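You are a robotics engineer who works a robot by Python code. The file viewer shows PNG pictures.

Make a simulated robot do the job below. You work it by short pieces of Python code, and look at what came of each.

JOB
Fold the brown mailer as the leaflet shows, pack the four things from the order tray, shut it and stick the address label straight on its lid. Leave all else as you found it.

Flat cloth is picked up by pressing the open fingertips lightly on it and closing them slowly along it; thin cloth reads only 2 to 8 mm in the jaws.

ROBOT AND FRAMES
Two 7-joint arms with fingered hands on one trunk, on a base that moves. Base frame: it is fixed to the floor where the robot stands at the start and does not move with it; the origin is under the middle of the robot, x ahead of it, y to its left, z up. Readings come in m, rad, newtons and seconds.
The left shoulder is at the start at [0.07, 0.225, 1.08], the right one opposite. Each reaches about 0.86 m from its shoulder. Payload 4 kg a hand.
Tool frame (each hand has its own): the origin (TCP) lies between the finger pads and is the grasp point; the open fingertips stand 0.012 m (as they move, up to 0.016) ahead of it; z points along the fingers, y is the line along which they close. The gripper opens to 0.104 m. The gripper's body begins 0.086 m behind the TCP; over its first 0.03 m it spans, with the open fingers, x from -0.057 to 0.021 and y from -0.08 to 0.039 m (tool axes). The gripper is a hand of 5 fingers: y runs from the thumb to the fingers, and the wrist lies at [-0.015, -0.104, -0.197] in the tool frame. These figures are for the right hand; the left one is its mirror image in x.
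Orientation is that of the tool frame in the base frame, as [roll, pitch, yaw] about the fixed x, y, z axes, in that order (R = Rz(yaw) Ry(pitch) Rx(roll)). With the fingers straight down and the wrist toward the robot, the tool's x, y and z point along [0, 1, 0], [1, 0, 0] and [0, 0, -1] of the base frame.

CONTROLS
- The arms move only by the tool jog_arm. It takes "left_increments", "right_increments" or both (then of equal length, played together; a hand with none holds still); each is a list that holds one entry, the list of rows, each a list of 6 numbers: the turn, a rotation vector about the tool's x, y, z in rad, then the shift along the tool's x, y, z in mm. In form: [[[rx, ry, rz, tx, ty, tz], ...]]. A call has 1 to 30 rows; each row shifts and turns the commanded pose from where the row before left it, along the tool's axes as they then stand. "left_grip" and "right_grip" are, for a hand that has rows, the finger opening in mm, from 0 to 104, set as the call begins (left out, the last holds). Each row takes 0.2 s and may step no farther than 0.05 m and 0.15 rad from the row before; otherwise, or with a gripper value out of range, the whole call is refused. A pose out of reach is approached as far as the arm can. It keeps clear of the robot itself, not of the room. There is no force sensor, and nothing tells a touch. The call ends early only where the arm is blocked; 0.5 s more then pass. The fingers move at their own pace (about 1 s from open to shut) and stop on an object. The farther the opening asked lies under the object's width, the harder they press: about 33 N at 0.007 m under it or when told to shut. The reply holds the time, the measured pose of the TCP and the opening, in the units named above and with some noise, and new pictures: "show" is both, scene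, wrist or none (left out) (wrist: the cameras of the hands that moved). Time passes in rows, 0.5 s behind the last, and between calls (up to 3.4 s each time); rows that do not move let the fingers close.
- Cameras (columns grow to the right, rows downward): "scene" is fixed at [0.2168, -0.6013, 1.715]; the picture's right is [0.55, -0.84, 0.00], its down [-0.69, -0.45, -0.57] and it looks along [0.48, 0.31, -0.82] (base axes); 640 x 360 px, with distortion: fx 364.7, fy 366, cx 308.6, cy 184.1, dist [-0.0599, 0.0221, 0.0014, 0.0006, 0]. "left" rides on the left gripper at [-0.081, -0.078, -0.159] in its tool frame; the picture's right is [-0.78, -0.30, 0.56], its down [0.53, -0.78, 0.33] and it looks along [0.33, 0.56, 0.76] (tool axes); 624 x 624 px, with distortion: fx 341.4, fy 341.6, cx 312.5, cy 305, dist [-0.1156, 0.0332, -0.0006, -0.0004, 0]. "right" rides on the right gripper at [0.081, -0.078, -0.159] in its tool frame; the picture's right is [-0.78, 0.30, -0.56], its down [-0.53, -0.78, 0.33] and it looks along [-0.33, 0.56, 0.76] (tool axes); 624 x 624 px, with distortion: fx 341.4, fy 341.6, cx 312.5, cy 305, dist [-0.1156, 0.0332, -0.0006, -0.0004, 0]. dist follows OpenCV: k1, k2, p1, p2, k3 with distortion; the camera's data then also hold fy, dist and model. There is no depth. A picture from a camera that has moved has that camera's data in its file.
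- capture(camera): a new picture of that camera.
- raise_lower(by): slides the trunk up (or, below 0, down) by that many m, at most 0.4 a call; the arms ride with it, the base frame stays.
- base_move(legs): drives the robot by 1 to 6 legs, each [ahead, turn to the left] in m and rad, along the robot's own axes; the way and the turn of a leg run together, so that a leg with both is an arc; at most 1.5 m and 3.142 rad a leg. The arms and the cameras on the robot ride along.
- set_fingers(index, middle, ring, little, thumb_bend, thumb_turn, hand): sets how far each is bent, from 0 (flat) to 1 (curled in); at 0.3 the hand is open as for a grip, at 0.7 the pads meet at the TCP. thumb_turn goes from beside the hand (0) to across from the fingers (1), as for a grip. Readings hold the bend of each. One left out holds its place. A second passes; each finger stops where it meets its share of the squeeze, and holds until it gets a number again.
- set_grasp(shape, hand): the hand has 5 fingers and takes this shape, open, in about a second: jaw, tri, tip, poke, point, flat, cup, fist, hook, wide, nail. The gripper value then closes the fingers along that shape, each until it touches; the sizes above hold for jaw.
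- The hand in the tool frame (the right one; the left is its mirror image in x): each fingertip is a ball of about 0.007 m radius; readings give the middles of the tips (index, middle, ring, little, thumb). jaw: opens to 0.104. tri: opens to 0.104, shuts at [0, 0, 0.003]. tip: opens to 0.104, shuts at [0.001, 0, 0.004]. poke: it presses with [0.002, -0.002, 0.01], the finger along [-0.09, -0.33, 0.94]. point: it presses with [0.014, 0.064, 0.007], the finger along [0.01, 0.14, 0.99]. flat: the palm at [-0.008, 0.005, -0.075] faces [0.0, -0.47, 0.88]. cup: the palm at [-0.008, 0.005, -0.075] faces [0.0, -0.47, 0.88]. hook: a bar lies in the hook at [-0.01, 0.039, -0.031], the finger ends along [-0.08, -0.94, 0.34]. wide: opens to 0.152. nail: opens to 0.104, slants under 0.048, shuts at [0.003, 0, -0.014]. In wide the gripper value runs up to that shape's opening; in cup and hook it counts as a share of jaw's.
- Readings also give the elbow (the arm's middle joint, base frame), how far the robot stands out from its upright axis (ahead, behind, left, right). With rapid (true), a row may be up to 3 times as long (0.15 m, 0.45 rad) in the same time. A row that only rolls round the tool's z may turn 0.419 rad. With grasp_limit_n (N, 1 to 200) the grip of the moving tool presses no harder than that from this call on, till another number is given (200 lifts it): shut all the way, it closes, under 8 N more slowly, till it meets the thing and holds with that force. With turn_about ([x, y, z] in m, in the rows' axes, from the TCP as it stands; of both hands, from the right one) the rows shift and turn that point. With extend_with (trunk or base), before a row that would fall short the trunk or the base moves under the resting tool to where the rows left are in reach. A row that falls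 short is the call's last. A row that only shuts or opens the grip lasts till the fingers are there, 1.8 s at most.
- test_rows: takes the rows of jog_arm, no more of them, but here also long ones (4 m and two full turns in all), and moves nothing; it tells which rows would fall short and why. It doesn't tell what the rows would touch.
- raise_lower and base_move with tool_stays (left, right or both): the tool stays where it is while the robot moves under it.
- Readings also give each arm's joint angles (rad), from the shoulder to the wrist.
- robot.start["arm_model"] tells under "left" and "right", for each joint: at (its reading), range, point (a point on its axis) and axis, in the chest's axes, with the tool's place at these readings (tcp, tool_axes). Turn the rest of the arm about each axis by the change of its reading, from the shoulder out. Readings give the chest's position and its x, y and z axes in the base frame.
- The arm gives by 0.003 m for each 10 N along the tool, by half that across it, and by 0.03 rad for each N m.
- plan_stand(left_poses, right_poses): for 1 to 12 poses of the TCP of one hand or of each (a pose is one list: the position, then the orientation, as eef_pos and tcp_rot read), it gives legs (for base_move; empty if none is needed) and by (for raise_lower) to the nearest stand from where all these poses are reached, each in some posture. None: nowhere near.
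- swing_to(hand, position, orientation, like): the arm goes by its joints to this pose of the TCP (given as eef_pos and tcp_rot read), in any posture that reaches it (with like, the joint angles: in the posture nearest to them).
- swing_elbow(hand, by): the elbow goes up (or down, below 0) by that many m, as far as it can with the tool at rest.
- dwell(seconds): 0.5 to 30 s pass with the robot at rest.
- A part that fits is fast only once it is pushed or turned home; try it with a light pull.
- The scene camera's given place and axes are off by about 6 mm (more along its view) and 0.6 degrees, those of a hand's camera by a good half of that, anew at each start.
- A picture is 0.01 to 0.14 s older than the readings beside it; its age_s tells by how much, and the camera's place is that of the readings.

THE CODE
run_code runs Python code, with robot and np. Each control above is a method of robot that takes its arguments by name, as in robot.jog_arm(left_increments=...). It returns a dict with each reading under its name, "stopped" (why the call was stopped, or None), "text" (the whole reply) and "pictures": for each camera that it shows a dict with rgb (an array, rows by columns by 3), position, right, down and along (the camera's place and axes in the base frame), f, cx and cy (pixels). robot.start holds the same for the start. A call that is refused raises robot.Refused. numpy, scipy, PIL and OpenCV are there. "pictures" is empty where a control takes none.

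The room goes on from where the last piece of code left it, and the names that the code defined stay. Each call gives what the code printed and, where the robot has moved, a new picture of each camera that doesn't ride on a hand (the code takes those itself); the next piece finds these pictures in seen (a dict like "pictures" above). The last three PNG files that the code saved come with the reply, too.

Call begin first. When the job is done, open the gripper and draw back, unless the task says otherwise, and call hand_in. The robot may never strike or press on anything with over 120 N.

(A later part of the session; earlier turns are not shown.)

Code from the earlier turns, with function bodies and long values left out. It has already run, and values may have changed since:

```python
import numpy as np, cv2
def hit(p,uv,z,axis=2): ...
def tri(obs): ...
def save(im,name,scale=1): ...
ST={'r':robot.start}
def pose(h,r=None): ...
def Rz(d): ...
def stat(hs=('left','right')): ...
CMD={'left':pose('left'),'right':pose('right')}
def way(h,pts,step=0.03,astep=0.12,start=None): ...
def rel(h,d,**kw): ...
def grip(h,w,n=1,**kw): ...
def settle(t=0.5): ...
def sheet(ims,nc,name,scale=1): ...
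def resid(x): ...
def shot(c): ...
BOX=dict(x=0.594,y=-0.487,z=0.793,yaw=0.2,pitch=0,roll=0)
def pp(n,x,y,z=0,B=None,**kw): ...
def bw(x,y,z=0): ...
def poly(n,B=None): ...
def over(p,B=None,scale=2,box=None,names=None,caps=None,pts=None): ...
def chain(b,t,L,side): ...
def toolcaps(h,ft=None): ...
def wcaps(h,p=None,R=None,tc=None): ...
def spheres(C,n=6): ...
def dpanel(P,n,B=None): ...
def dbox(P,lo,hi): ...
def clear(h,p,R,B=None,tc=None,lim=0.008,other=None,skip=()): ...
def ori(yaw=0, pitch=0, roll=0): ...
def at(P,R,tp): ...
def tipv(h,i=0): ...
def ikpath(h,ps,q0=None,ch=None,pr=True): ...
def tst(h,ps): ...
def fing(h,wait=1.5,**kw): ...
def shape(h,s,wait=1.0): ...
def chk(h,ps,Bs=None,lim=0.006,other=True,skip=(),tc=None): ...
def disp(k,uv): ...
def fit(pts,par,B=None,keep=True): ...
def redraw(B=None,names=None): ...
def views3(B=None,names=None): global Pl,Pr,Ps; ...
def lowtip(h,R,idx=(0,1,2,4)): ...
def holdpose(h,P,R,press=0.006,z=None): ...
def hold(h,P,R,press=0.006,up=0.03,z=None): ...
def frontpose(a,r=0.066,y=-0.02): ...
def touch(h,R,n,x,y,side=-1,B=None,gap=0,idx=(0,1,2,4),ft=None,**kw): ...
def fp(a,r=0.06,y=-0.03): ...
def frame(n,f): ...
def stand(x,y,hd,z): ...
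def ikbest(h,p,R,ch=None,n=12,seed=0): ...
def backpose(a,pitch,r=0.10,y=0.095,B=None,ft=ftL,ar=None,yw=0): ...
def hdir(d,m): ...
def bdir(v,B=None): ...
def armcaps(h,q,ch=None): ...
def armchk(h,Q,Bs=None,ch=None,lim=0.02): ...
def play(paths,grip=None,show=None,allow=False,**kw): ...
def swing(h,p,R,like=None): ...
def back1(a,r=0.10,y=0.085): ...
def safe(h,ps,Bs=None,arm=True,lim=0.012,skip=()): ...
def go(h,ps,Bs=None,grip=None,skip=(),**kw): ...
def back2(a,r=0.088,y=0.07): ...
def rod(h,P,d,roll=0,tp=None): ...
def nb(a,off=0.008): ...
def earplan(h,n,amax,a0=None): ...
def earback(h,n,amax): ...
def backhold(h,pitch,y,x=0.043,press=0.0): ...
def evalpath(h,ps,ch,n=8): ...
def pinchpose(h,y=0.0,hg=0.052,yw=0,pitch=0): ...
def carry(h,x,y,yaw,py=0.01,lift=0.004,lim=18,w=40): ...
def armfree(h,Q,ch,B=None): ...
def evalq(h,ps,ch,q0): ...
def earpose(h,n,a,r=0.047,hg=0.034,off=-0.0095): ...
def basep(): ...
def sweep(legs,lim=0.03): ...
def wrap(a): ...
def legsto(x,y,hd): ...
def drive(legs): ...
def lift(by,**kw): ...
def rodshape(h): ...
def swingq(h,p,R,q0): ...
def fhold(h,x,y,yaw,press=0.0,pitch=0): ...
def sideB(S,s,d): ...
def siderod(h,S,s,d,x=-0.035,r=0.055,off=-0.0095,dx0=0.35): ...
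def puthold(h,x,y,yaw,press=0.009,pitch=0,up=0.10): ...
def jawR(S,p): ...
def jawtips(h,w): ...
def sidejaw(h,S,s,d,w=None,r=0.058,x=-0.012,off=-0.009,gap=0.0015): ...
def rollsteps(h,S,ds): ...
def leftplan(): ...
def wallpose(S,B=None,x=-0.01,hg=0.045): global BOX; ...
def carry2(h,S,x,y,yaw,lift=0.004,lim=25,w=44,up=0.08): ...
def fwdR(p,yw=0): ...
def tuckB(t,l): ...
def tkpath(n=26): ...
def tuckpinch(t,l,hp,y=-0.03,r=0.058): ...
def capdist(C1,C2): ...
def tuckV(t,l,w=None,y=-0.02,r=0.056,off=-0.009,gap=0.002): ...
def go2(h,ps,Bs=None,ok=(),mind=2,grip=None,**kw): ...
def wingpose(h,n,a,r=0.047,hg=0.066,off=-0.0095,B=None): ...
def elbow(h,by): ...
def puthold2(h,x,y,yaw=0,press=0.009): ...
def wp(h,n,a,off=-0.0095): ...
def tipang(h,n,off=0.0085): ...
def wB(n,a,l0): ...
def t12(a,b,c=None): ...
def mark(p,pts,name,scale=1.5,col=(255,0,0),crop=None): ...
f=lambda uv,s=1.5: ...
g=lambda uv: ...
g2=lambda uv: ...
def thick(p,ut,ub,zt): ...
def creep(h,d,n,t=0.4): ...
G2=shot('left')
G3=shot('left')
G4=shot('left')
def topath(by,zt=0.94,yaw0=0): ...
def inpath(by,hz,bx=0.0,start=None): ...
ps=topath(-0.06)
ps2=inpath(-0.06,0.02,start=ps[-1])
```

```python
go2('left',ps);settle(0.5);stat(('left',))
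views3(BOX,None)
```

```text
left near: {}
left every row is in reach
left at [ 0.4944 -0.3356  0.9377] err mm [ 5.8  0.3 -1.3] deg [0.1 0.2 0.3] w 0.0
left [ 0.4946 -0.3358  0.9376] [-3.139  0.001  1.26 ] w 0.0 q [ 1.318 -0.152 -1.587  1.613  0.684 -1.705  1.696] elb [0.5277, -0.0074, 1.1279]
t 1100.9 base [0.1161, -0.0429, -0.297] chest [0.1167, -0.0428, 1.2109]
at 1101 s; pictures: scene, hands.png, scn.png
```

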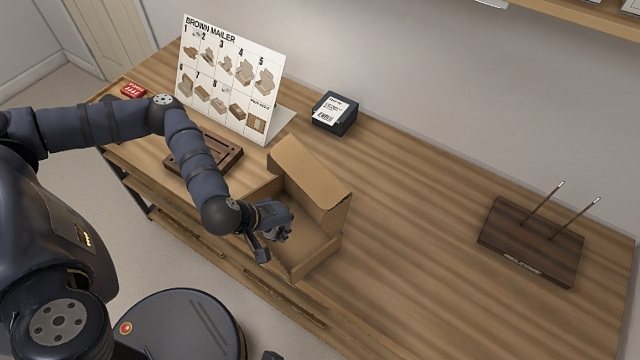

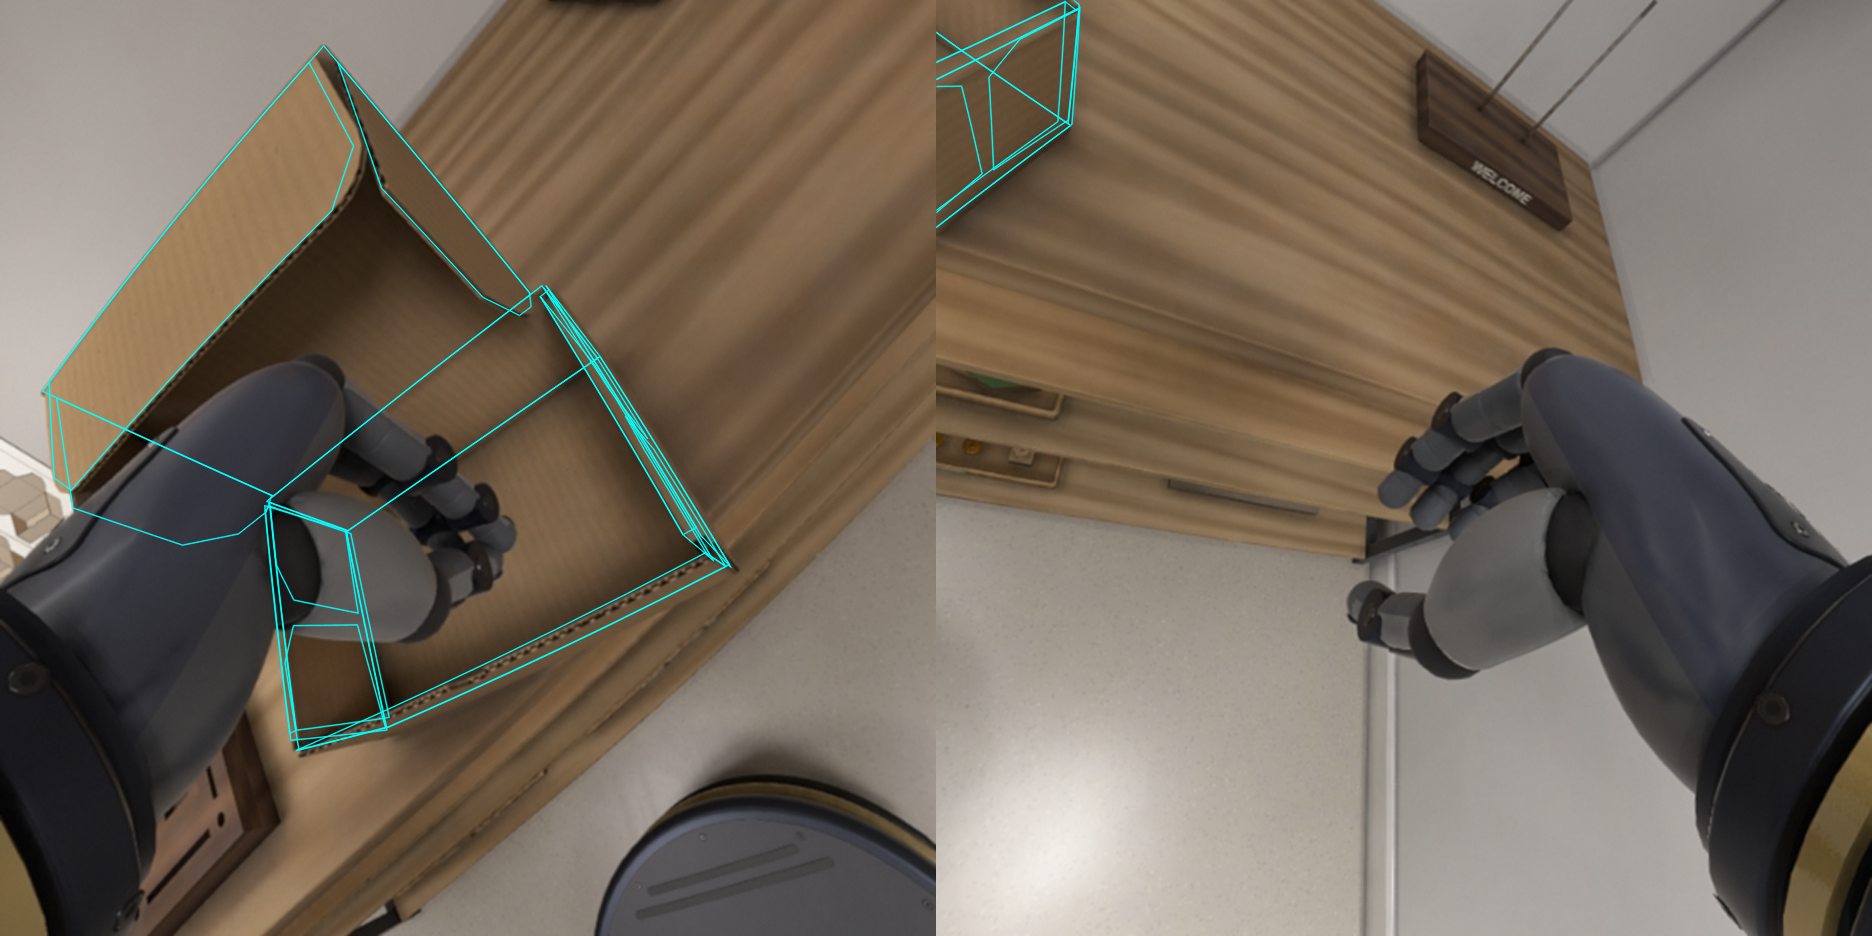

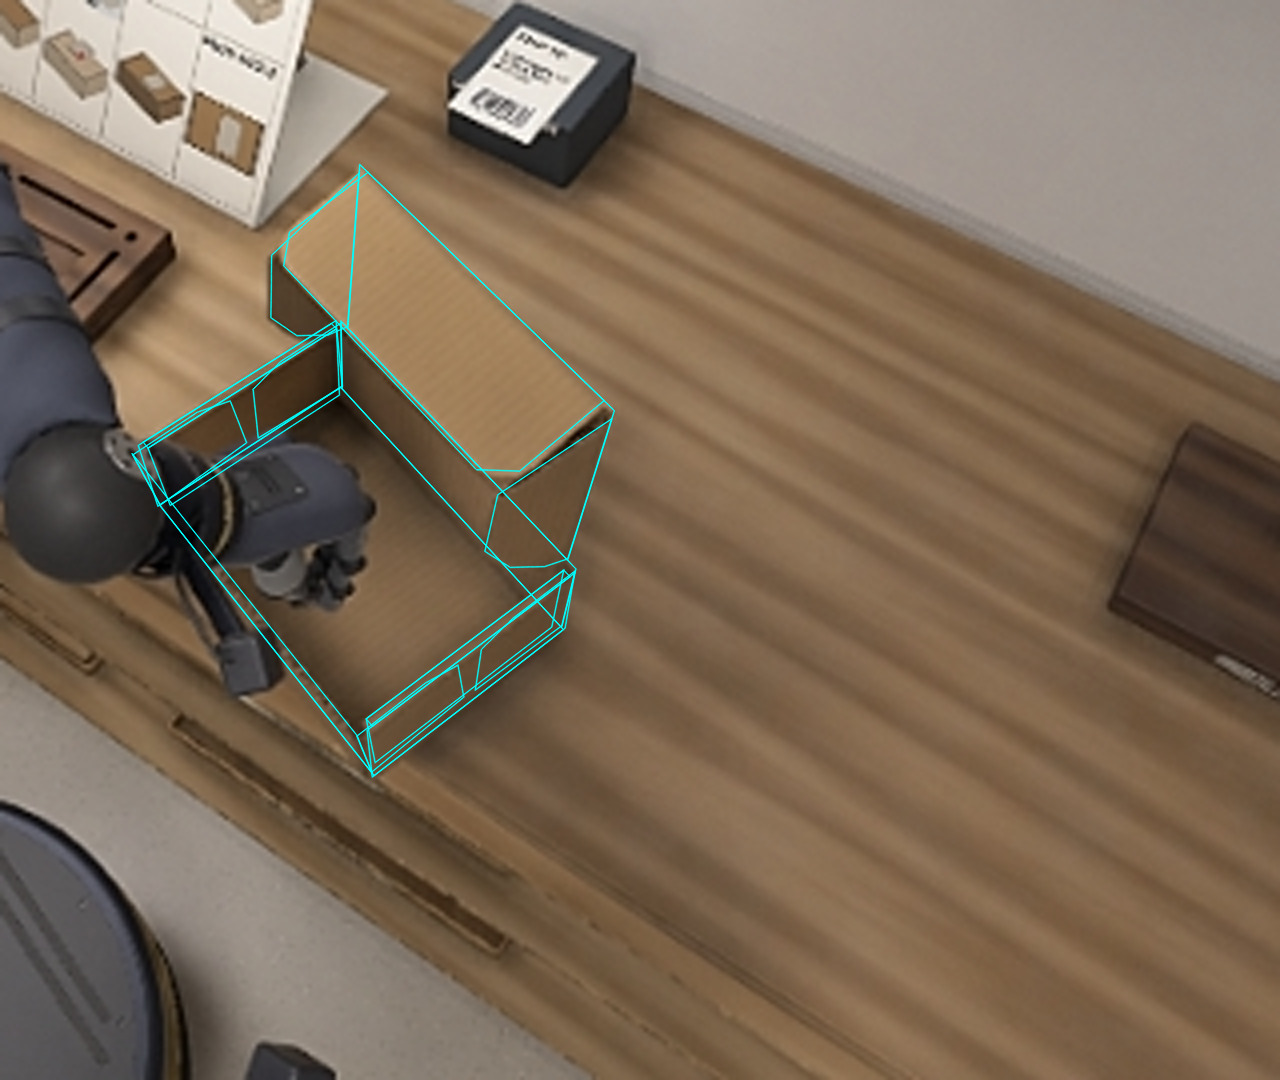

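```python
save(Ps['rgb'][40:260,40:330],'s.png',5)
```

```text
at 1101 s; pictures: s.png
```

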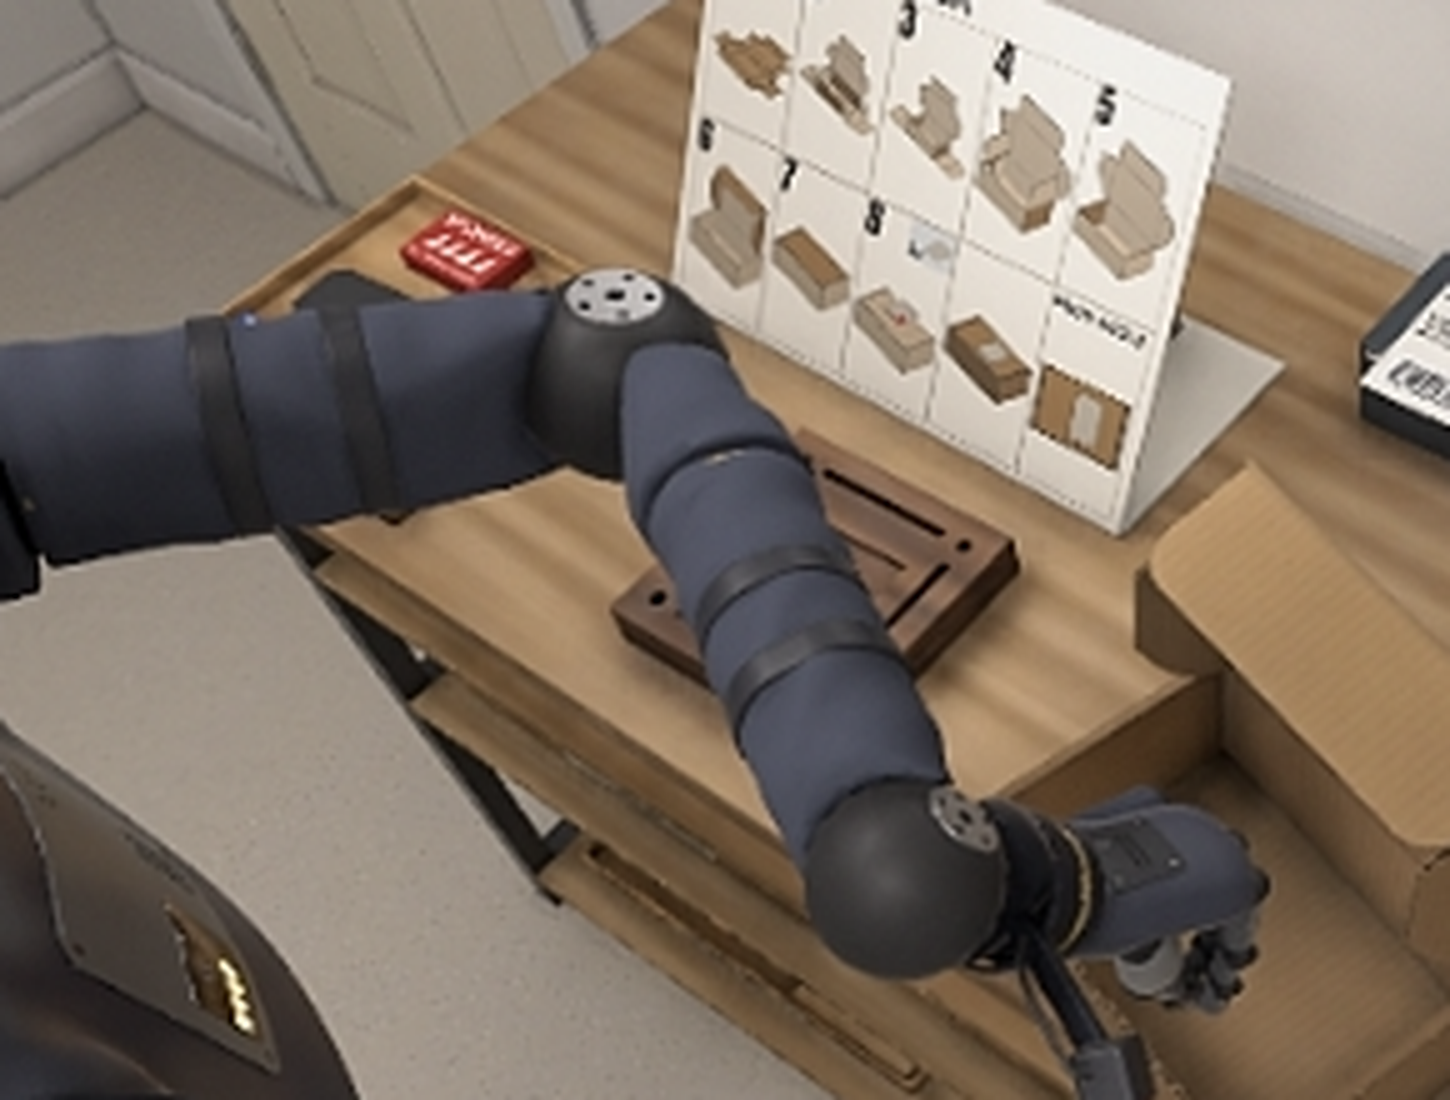

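```python
Rb=Rz(BOX['yaw'])@ori(0,0)
ps=way('left',[(bw(-0.07,0.15,0.146),Rb),(np.array([0.60,-0.08,0.95]),ori(-18,0)),(np.array([0.655,0.08,0.96]),ori(-12,0))])
go2('left',ps,grip=70);settle(0.5);A1=shot('left');S1=shot('scene')
ps=way('left',[(np.array([0.66,0.30,0.96]),ori(0,0)),(np.array([0.68,0.45,0.96]),ori(0,0))])
go2('left',ps);settle(0.5);A2=shot('left');S2=shot('scene')
sheet([A1,A2],2,'l.png',1.4);sheet([S1['rgb'][40:260,40:330],S2['rgb'][40:260,40:330]],2,'s.png',3)
```

```text
left near: {}
left every row is in reach
left near: {}
left every row is in reach
at 1109 s; pictures: scene, l.png, s.png
```

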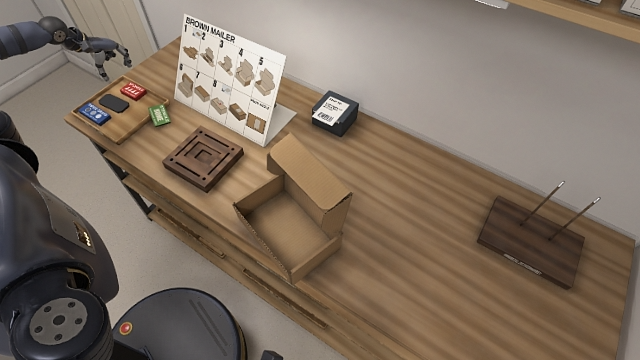

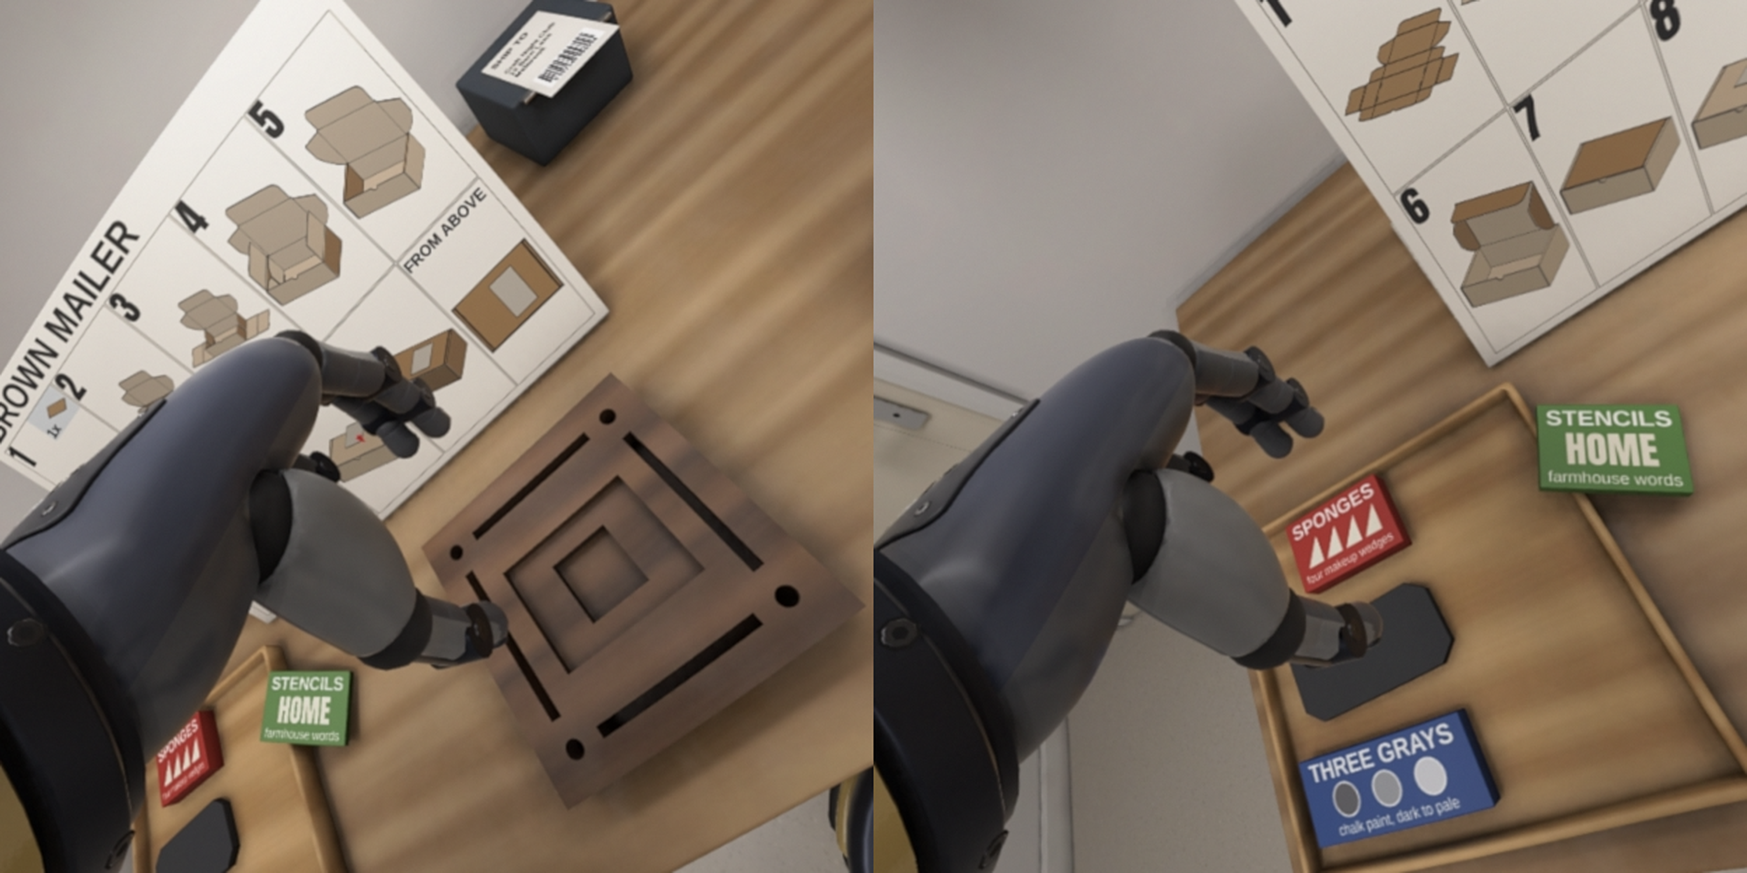

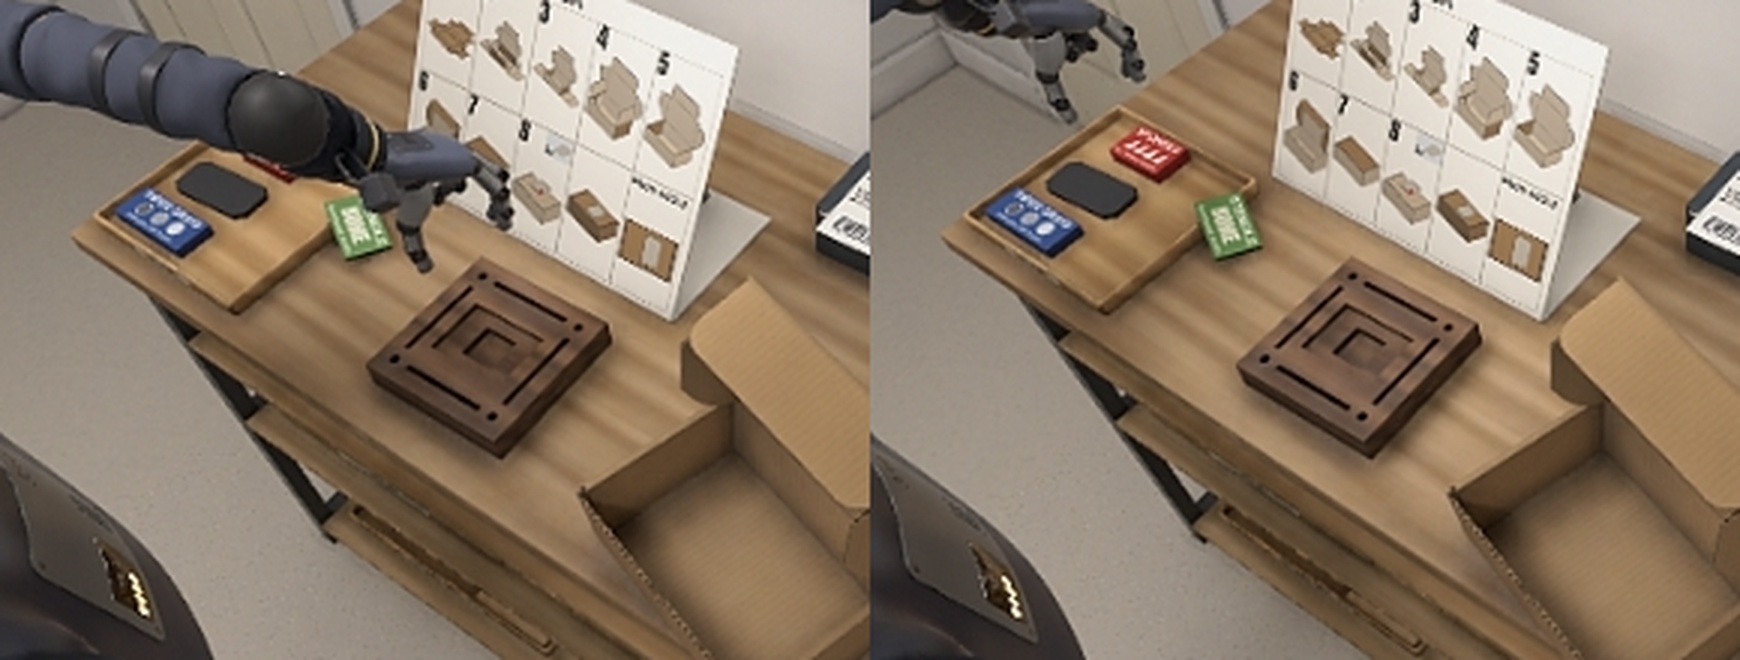

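```python
a=A1['rgb'][465:545,175:265];b=A2['rgb'][275:365,462:600]
save(a,'l.png',10);save(b,'s.png',9)
```

```text
at 1109 s; pictures: l.png, s.png
```

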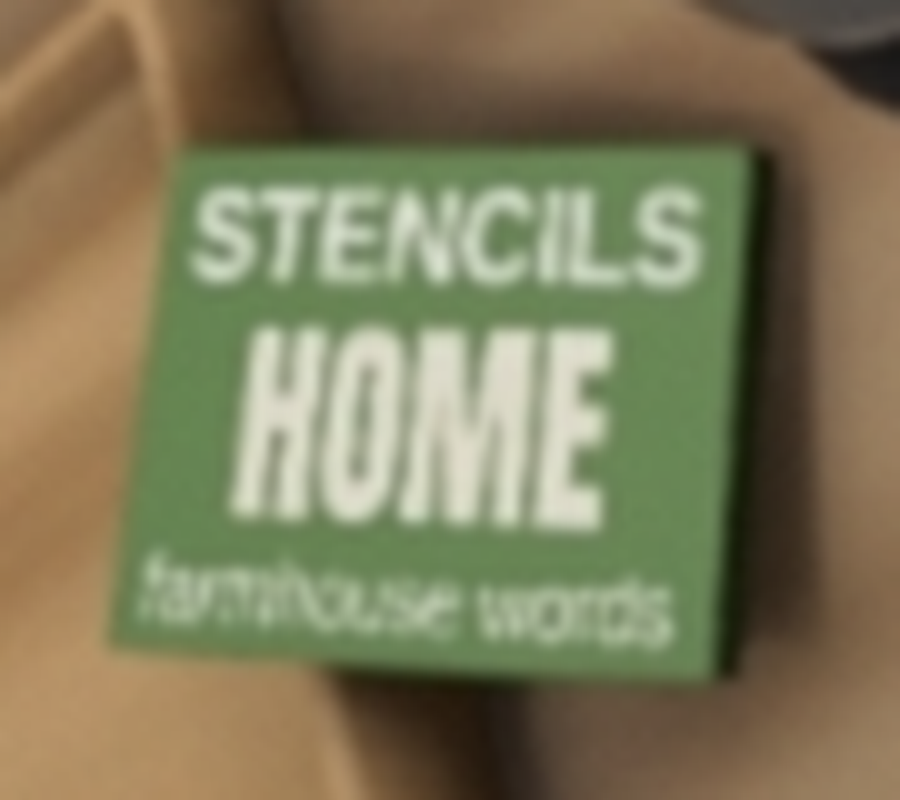

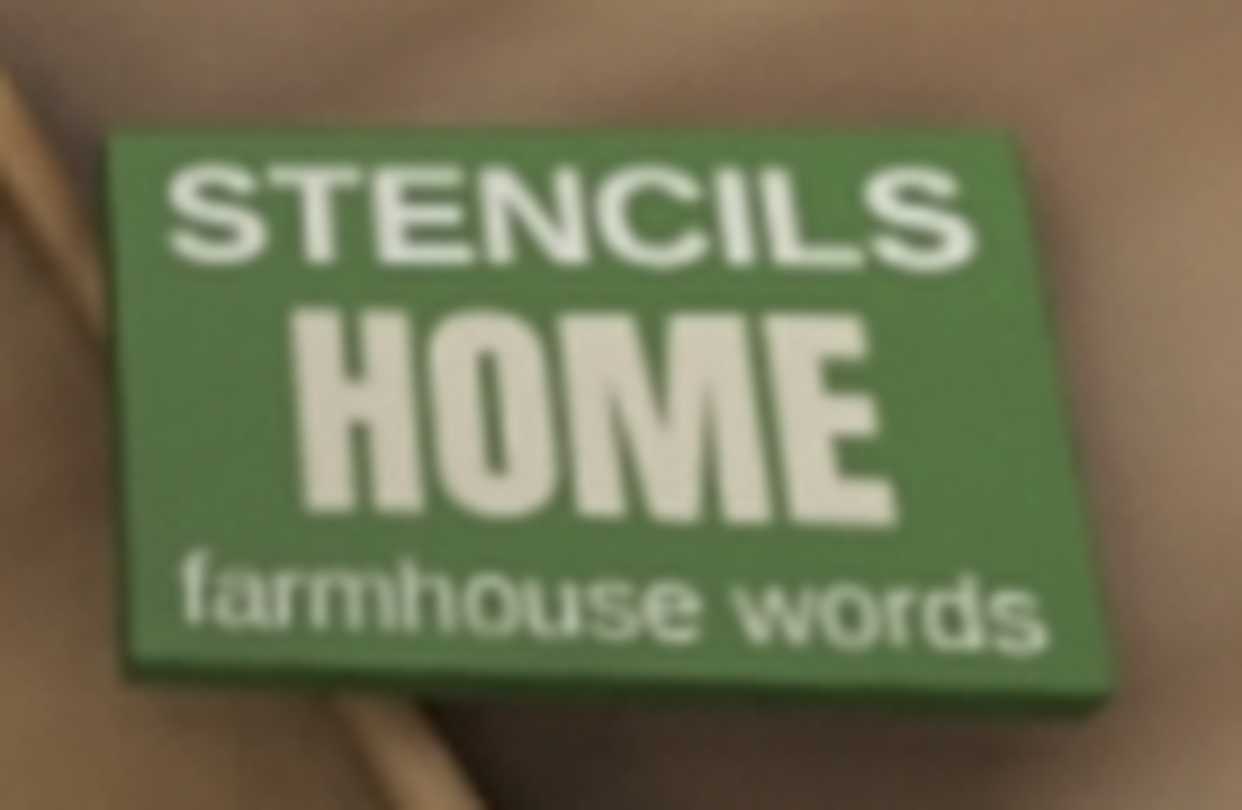

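```python
ga=lambda uv:(np.array(uv)+.5)/10-.5+[175,465]
gb=lambda uv:(np.array(uv)+.5)/9-.5+[462,275]
C=[]
for ua,ub in [((172,148),(105,130)),((755,146),(1016,128)),((718,681),(1114,693)),((108,646),(130,657))]:
    P,e=tri([(A1,ga(ua)),(A2,gb(ub))]);C.append(P);print(np.round(P,4),np.round(e,2))
C=np.array(C);cG=C.mean(0)
ex=(C[0]+C[3]-C[1]-C[2])/2;ey=(C[0]+C[1]-C[2]-C[3])/2
print(cG,np.linalg.norm(ex),np.linalg.norm(ey),ex/np.linalg.norm(ex),ey/np.linalg.norm(ey))
print('rim',hit(A2,gb((340,695)),0.813),hit(A2,gb((420,700)),0.813),hit(A2,gb((0,90)),0.813),hit(A2,gb((0,190)),0.813))
```

```text
[0.7337 0.3512 0.8209] [0.82 1.14]
[0.6961 0.2841 0.7995] [1.11 1.55]
[0.6483 0.3091 0.8063] [1.39 1.97]
[0.6859 0.3755 0.8277] [1.05 1.48]
[0.691  0.33   0.8136] 0.07955150465452981 0.05414217497289667 [0.4727 0.8394 0.2682] [ 0.8817 -0.4549 -0.1253]
rim [0.6789 0.3618 0.813 ] [0.6751 0.3562 0.813 ] [0.7478 0.3567 0.813 ] [0.7385 0.3622 0.813 ]
at 1109 s; pictures: none, as the robot has not moved
```

```python
ex/=np.linalg.norm(ex);ey-=ex*(ex@ey);ey/=np.linalg.norm(ey);ez=np.cross(ex,ey)
RG=np.c_[ex,ey,ez]
PG=cG-0.004*ex+ez*(0.0065-0.004)
print(PG,[np.round(PG+RG@np.array(t),4) for t in ([-0.0087,0.0425,0.004],[0.0087,0.0425,0.004],[0,-0.042,0.0035])])
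ps=way('left',[(PG-ez*0.08,RG),(PG-ez*0.025,RG)],step=0.025)
go2('left',ps,grip=68,ok=('tray',));settle(0.6);stat(('left',))
G5=shot('left');mark(G5,list(C)+[PG+RG@np.array(t) for t in ([-0.0087,0.0415,0.004],[0.0087,0.0415,0.004],[0,-0.041,0.0035])],'l.png',3,(255,255,0),(200,230,520,520))
```

```text
[0.6892 0.3274 0.8101] [array([0.7225, 0.3019, 0.7986]), array([0.7308, 0.3165, 0.8033]), array([0.6522, 0.3476, 0.8121])]
left near: {}
left every row is in reach
left [0.6898 0.3204 0.8336] [-3.009 -0.269  1.065] w 0.0685 q [ 1.117  1.543 -1.656  1.812  0.906 -0.609  0.389] elb [0.3724, 0.4583, 1.1992]
t 1111.7 base [0.1161, -0.0429, -0.297] chest [0.1162, -0.0421, 1.2096]
at 1112 s; pictures: scene, l.png
```

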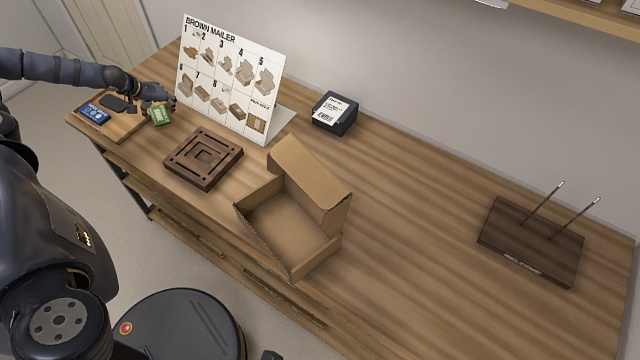

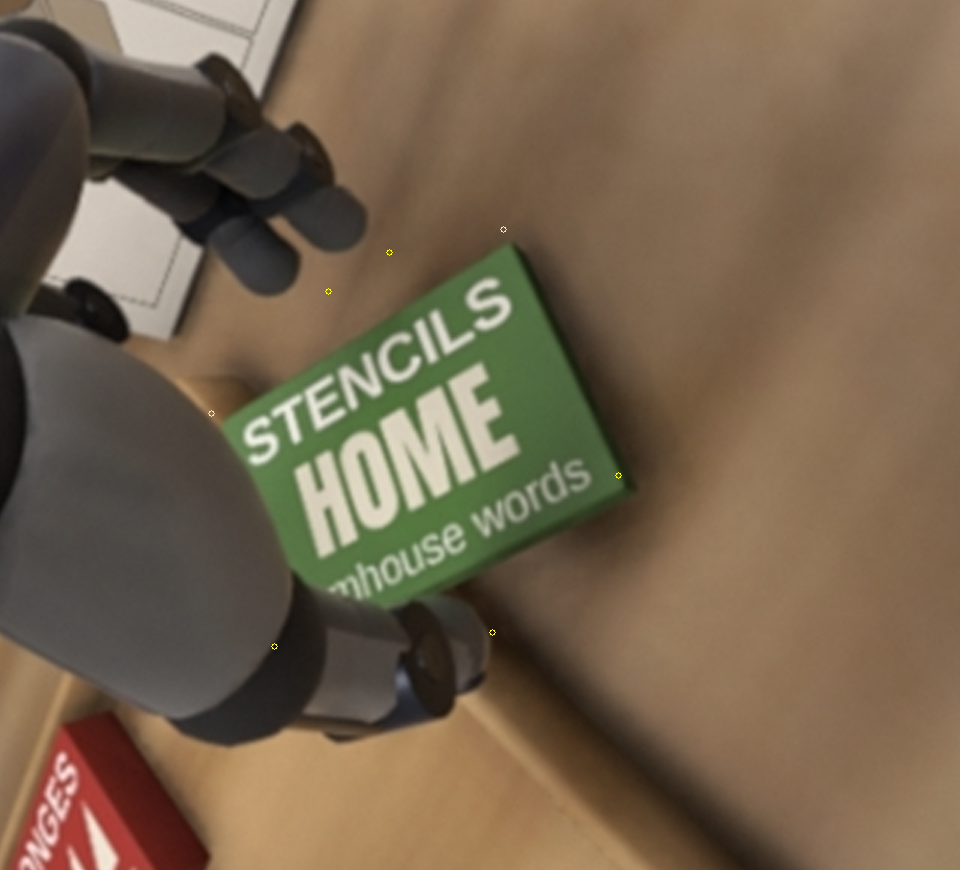

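```python
gc=lambda uv:(np.array(uv)+.5)/3-.5+[200,230]
C2=[]
for ua,ub,uc in [((172,148),(105,130),(222,424)),((755,146),(1016,128),(513,243)),((718,681),(1114,693),(625,483))]:
    P,e=tri([(A1,ga(ua)),(A2,gb(ub)),(G5,gc(uc)),(G5,gc(uc))]);C2.append(P);print(np.round(P,4),np.round(e,2))
C2=np.array(C2);cG=(C2[0]+C2[2])/2
ex=C2[0]-C2[1];ey=C2[1]-C2[2];print(cG,np.linalg.norm(ex),np.linalg.norm(ey))
ex/=np.linalg.norm(ex);ey-=ex*(ex@ey);ey/=np.linalg.norm(ey);ez=np.cross(ex,ey);print(ex,ey)
print('rim outer',[np.round(hit(G5,gc(u),z),4) for u,z in (((470,700),0.813),((640,865),0.813),((560,680),0.792),((760,860),0.792))])
```

```text
[0.7331 0.3526 0.8187] [0.53 3.19 2.29 2.29]
[0.6952 0.2853 0.7977] [0.21 3.69 2.65 2.65]
[0.6476 0.3096 0.8057] [0.54 3.15 1.75 1.75]
[0.6904 0.3311 0.8122] 0.0800177038700013 0.05404891412491378
[0.4737 0.8407 0.2624] [ 0.8807 -0.45   -0.1482]
rim outer [array([0.6501, 0.3608, 0.813 ]), array([0.61  , 0.3598, 0.813 ]), array([0.6446, 0.3578, 0.792 ]), array([0.598, 0.357, 0.792])]
at 1112 s; pictures: none, as the robot has not moved
```

```python
def hitpl(p,uv,P0,n):
    o=np.array(p['position']);a=hit(p,uv,0.7)-o
    return o+a*((P0-o)@n)/(a@n)
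C3=np.array([hitpl(G5,gc(u),cG,ez) for u in ((222,424),(513,243),(625,483))]);print(np.round(C3,4))
cG3=(C3[0]+C3[2])/2
RG=np.c_[ex,ey,ez]
PG=cG3-0.005*ex+ez*(0.0055-0.004)
print(PG,[np.round(PG+RG@np.array(t),4) for t in ([-0.0087,0.039,0.004],[0.0087,0.039,0.004],[0,-0.039,0.0035])])
play({'left':way('left',[(PG-ez*0.02,RG)],step=0.01)},grip={'left':64});settle(0.6)
creep('left',ez*0.012,1);creep('left',ez*0.004,2)
G6=shot('left');save(G6['rgb'][230:520,200:500],'l.png',3)
```

```text
[[0.7311 0.3527 0.8188]
 [0.6935 0.2859 0.7979]
 [0.6467 0.3098 0.8058]]
[0.6865 0.3275 0.8095] [array([0.7167, 0.3038, 0.7977]), array([0.725 , 0.3184, 0.8022]), array([0.6522, 0.3461, 0.812 ])]
   cmd [0.6866 0.3251 0.8172] err [ 1.2  0.2 -0.9] tipz [0.8048 0.8094 0.8771 0.8864 0.8195]
   cmd [0.6866 0.3263 0.8134] err [ 0.8  2.  -0.4] tipz [0.8015 0.8061 0.8738 0.8832 0.8162]
   cmd [0.6865 0.3275 0.8095] err [ 0.4  1.  -0.6] tipz [0.7976 0.8021 0.8697 0.8791 0.8119]
at 1117 s; pictures: scene, l.png
```

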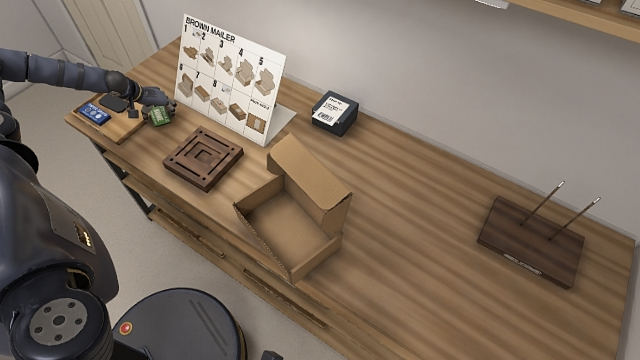

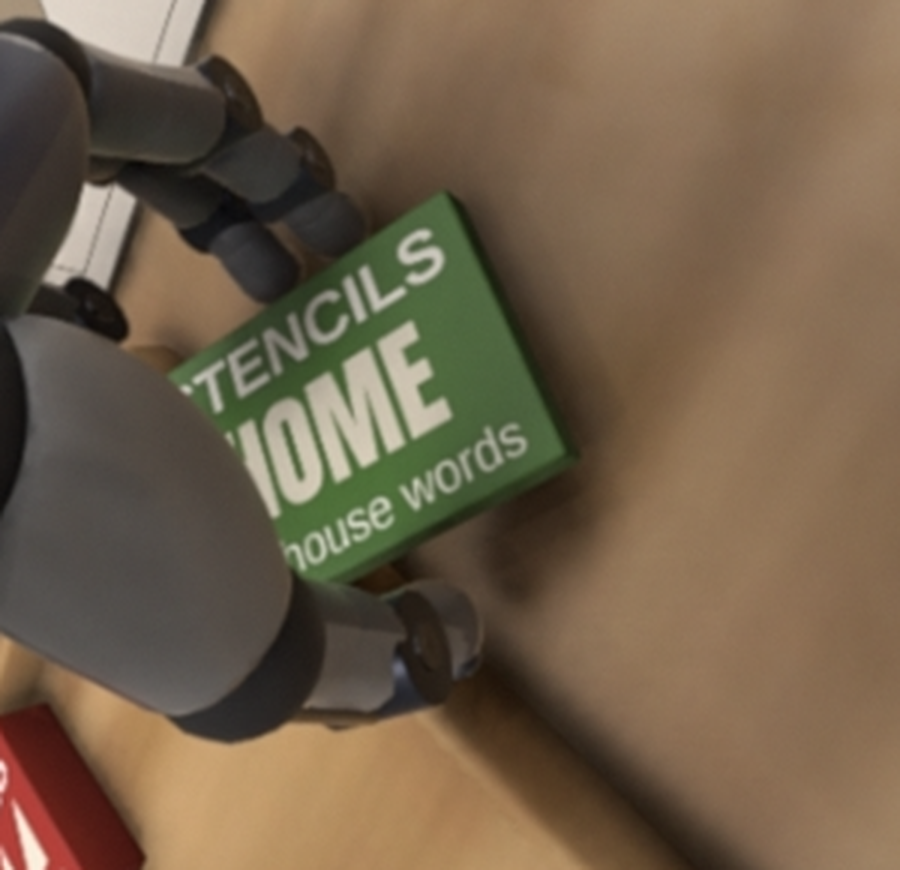

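```python
def intool(pic,h,uvs,L,pz):
    p,R=pz
    best=None
    for z in np.linspace(-0.015,0.012,109):
        Q=[(hitpl(pic,u,p+R[:,2]*z,R[:,2])-p)@R for u in uvs]
        e=abs(np.linalg.norm(Q[0]-Q[1])-L)
        if best is None or e<best[0]:best=(e,np.round(Q,4))
    return best[1]
def camtool(pic,h):
    pass
print(intool(G6,'left',[gc((447,192)),gc((567,455))],0.053,pose('left')))
G2b=dict(G6);print(intool(G2b,'left',[gc((461,183)),gc((583,435))],0.053,pose('left')))
g25=lambda uv:(np.array(uv)+.5)/2.5-.5+[200,230]
print(intool(G2b,'left',[g25((398,180)),g25((496,400))],0.053,pose('left')))
print(intool(G2b,'left',[g25((1149-750,181)),g25((1248-750,403))],0.053,pose('left')))
```

```text
[[-0.0354  0.0258 -0.005 ]
 [-0.0354 -0.0272 -0.005 ]]
[[-0.0372  0.0289 -0.0003]
 [-0.0378 -0.0241 -0.0003]]
[[-0.0368  0.0222  0.002 ]
 [-0.0359 -0.0308  0.002 ]]
[[-0.0371  0.0213  0.001 ]
 [-0.0363 -0.0317  0.001 ]]
at 1117 s; pictures: none, as the robot has not moved
```

```python
creep('left',-ez*0.0015,1)
grip('left',0,grasp_limit_n=9);settle(1.5)
print('w',ST['r']['left_gripper_width'],np.round(ST['r']['left_fingertips'],4).tolist())
H=[shot('left')]
rel('left',[0,-0.004,0.025],step=0.008);settle(0.5);H.append(shot('left'))
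print('w',ST['r']['left_gripper_width'],np.round(ST['r']['left_fingertips'],4).tolist())
settle(5);H.append(shot('left'))
print('w',ST['r']['left_gripper_width'],np.round(ST['r']['left_fingertips'],4).tolist())
sheet([h['rgb'][260:480,230:430] for h in H],3,'l.png',3)
```

```text
cmd [0.6865 0.327  0.811 ] err [ 1.5  1.7 -0.4] tipz [0.7991 0.8037 0.8714 0.8808 0.8138]
w 0.0492 [[-0.0091, 0.0322, 0.0042], [0.0085, 0.0314, 0.0048], [0.0248, -0.0053, -0.0647], [0.0371, -0.0051, -0.0701], [-0.0005, -0.0347, 0.0033]]
w 0.0492 [[-0.0091, 0.0322, 0.0042], [0.0085, 0.0314, 0.0048], [0.0246, -0.0043, -0.0661], [0.0371, -0.0051, -0.0701], [-0.0006, -0.0326, 0.0032]]
w 0.0491 [[-0.0091, 0.0322, 0.0042], [0.0085, 0.0314, 0.0048], [0.0246, -0.0043, -0.0661], [0.0371, -0.0051, -0.0701], [-0.001, -0.0327, 0.0036]]
at 1127 s; pictures: scene, l.png
```

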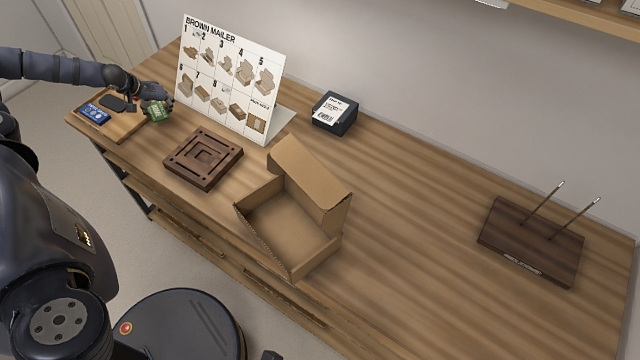

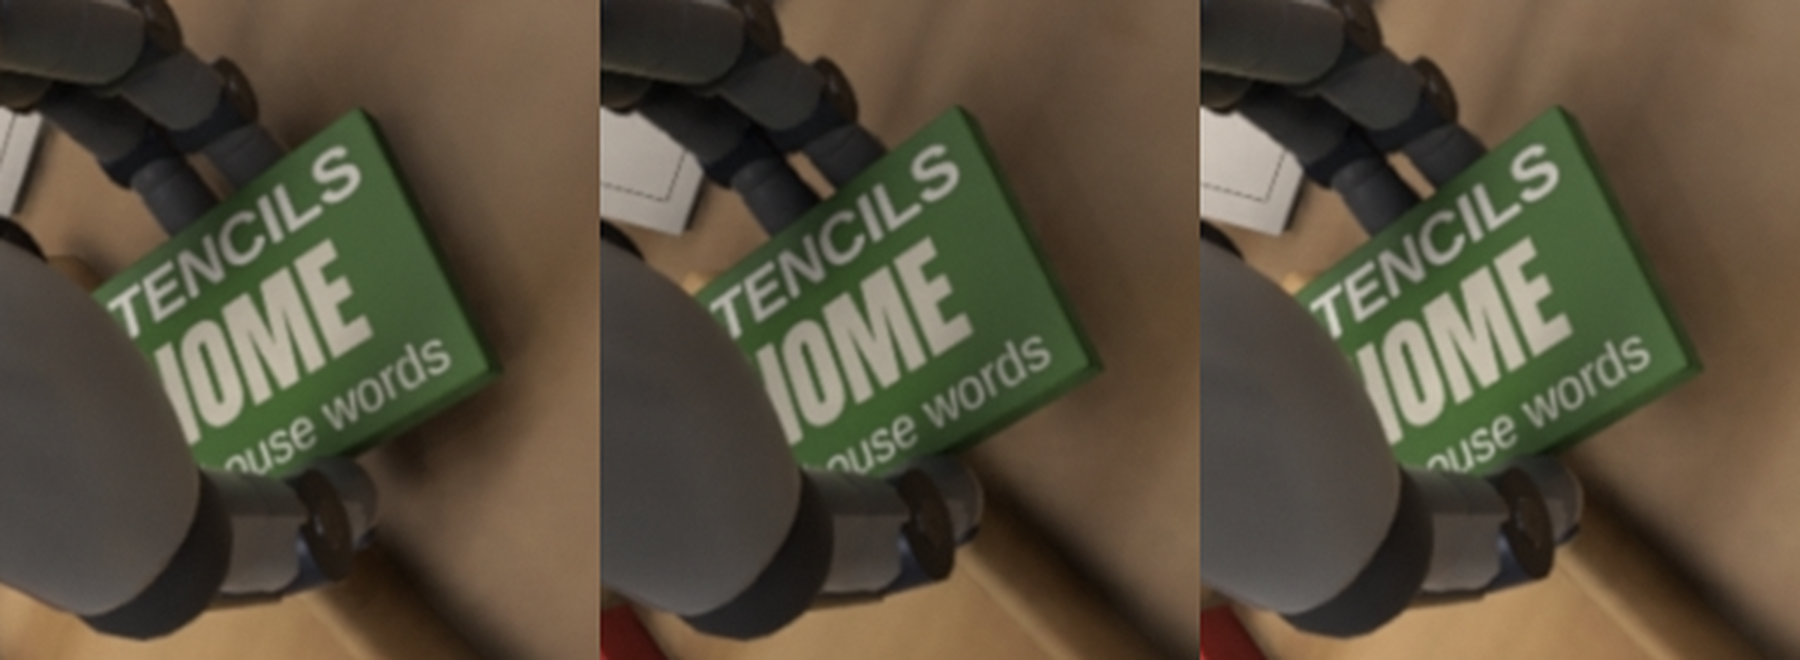

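```python
def stage(pts,step=0.018,wmin=0.03,ok=()):
    ps=way('left',pts,step=step,astep=0.06);go2('left',ps,ok=ok);settle(0.5)
    w=ST['r']['left_gripper_width'];print('w',w,np.round(ST['r']['left_fingertips'],4)[[0,1,4]].tolist())
    p=shot('left');H.append(p)
    if w<wmin: raise RuntimeError('lost')
H=[]
try:
    stage([(np.array([0.675,0.28,0.865]),ori(-5,0))])
    stage([(np.array([0.66,0.22,0.875]),ori(-8,0)),(np.array([0.66,0.06,0.88]),ori(-12,0))])
    stage([(np.array([0.60,-0.08,0.91]),ori(-18,0))])
finally:
    sheet([h['rgb'][260:480,230:430] for h in H],3,'l.png',3)
```

```text
left near: {}
left every row is in reach
w 0.0491 [[-0.0091, 0.0322, 0.0042], [0.0085, 0.0314, 0.0048], [-0.001, -0.0327, 0.0036]]
left near: {}
left every row is in reach
left at [0.6643 0.0617 0.8788] err mm [ 4.3  1.7 -1.2] deg [0.2 0.1 0.3] w 0.0489
w 0.0489 [[-0.0091, 0.0322, 0.0042], [0.0092, 0.0313, 0.0039], [-0.001, -0.0327, 0.0036]]
left near: {}
left every row is in reach
w 0.0489 [[-0.0091, 0.0322, 0.0042], [0.0092, 0.0313, 0.0039], [-0.001, -0.0327, 0.0036]]
at 1136 s; pictures: scene, l.png
```

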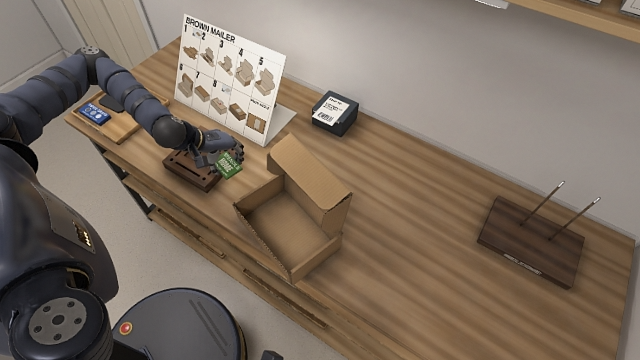

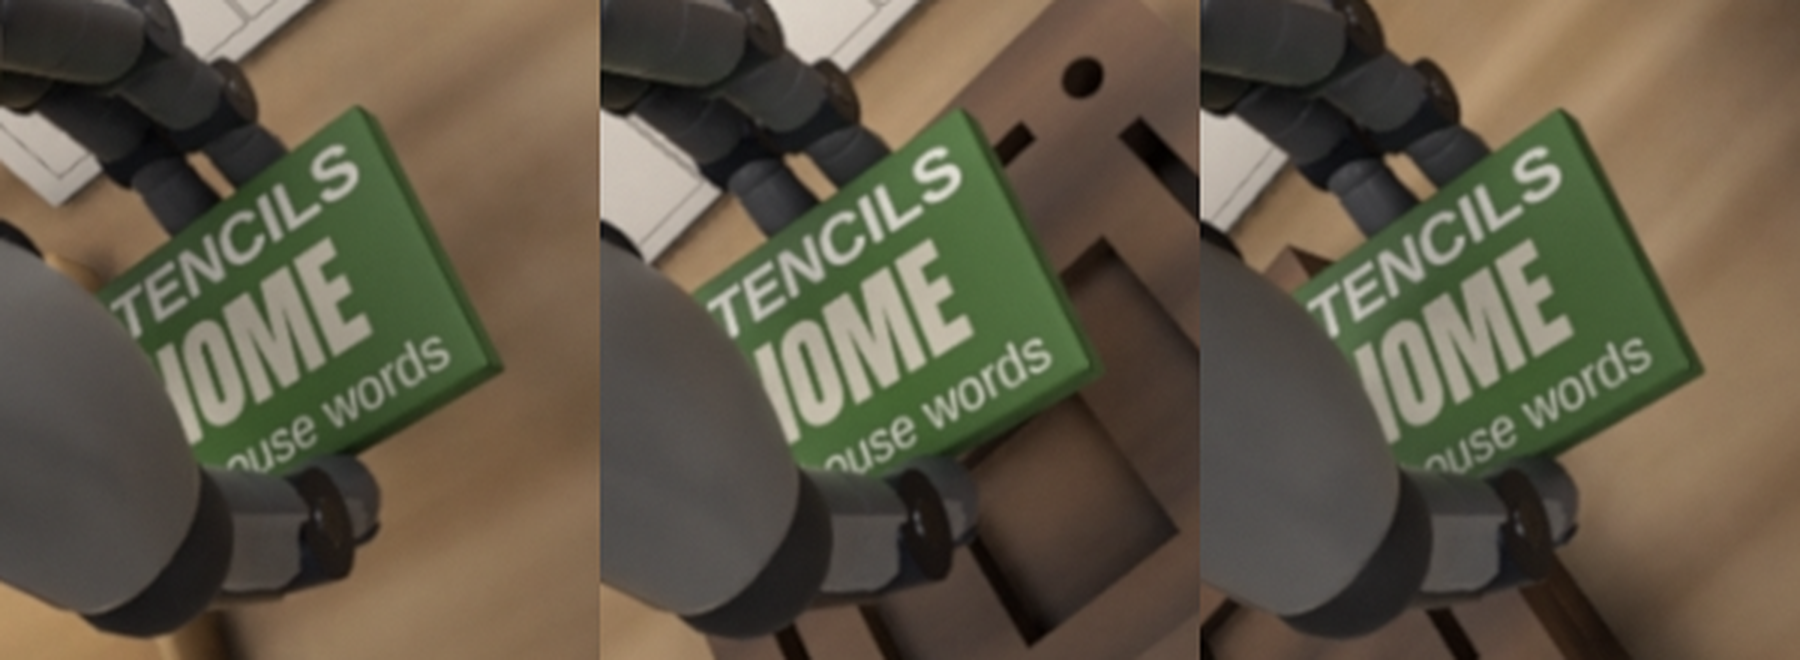

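```python
H=[]
try:
    stage([(bw(-0.062,0.15,0.125),Rb),(bw(-0.055,-0.062,0.125),Rb)])
    ps=inpath(-0.062,0.03,bx=-0.003);go2('left',ps);settle(0.5);stat(('left',))
finally:
    views3(BOX,None)
```

```text
left near: {}
left every row is in reach
left at [ 0.5076 -0.3424  0.918 ] err mm [5.3 0.  0. ] deg [0.1 0.1 0.1] w 0.0488
w 0.0488 [[-0.0091, 0.0322, 0.0042], [0.0082, 0.0322, 0.0041], [-0.001, -0.0327, 0.0036]]
left near: {}
left every row is in reach
left at [ 0.5551 -0.3579  0.8217] err mm [ 3.4  0.7 -1.3] deg [-0.   0.1  0.1] w 0.0488
left [ 0.5552 -0.3577  0.8217] [-3.142 -0.001  1.257] w 0.0488 q [ 1.086 -0.175 -1.604  1.246  0.452 -1.414  1.524] elb [0.4993, -0.0055, 1.0587]
t 1143.3 base [0.1161, -0.0429, -0.297] chest [0.1182, -0.0435, 1.2102]
at 1143 s; pictures: scene, hands.png, scn.png
```

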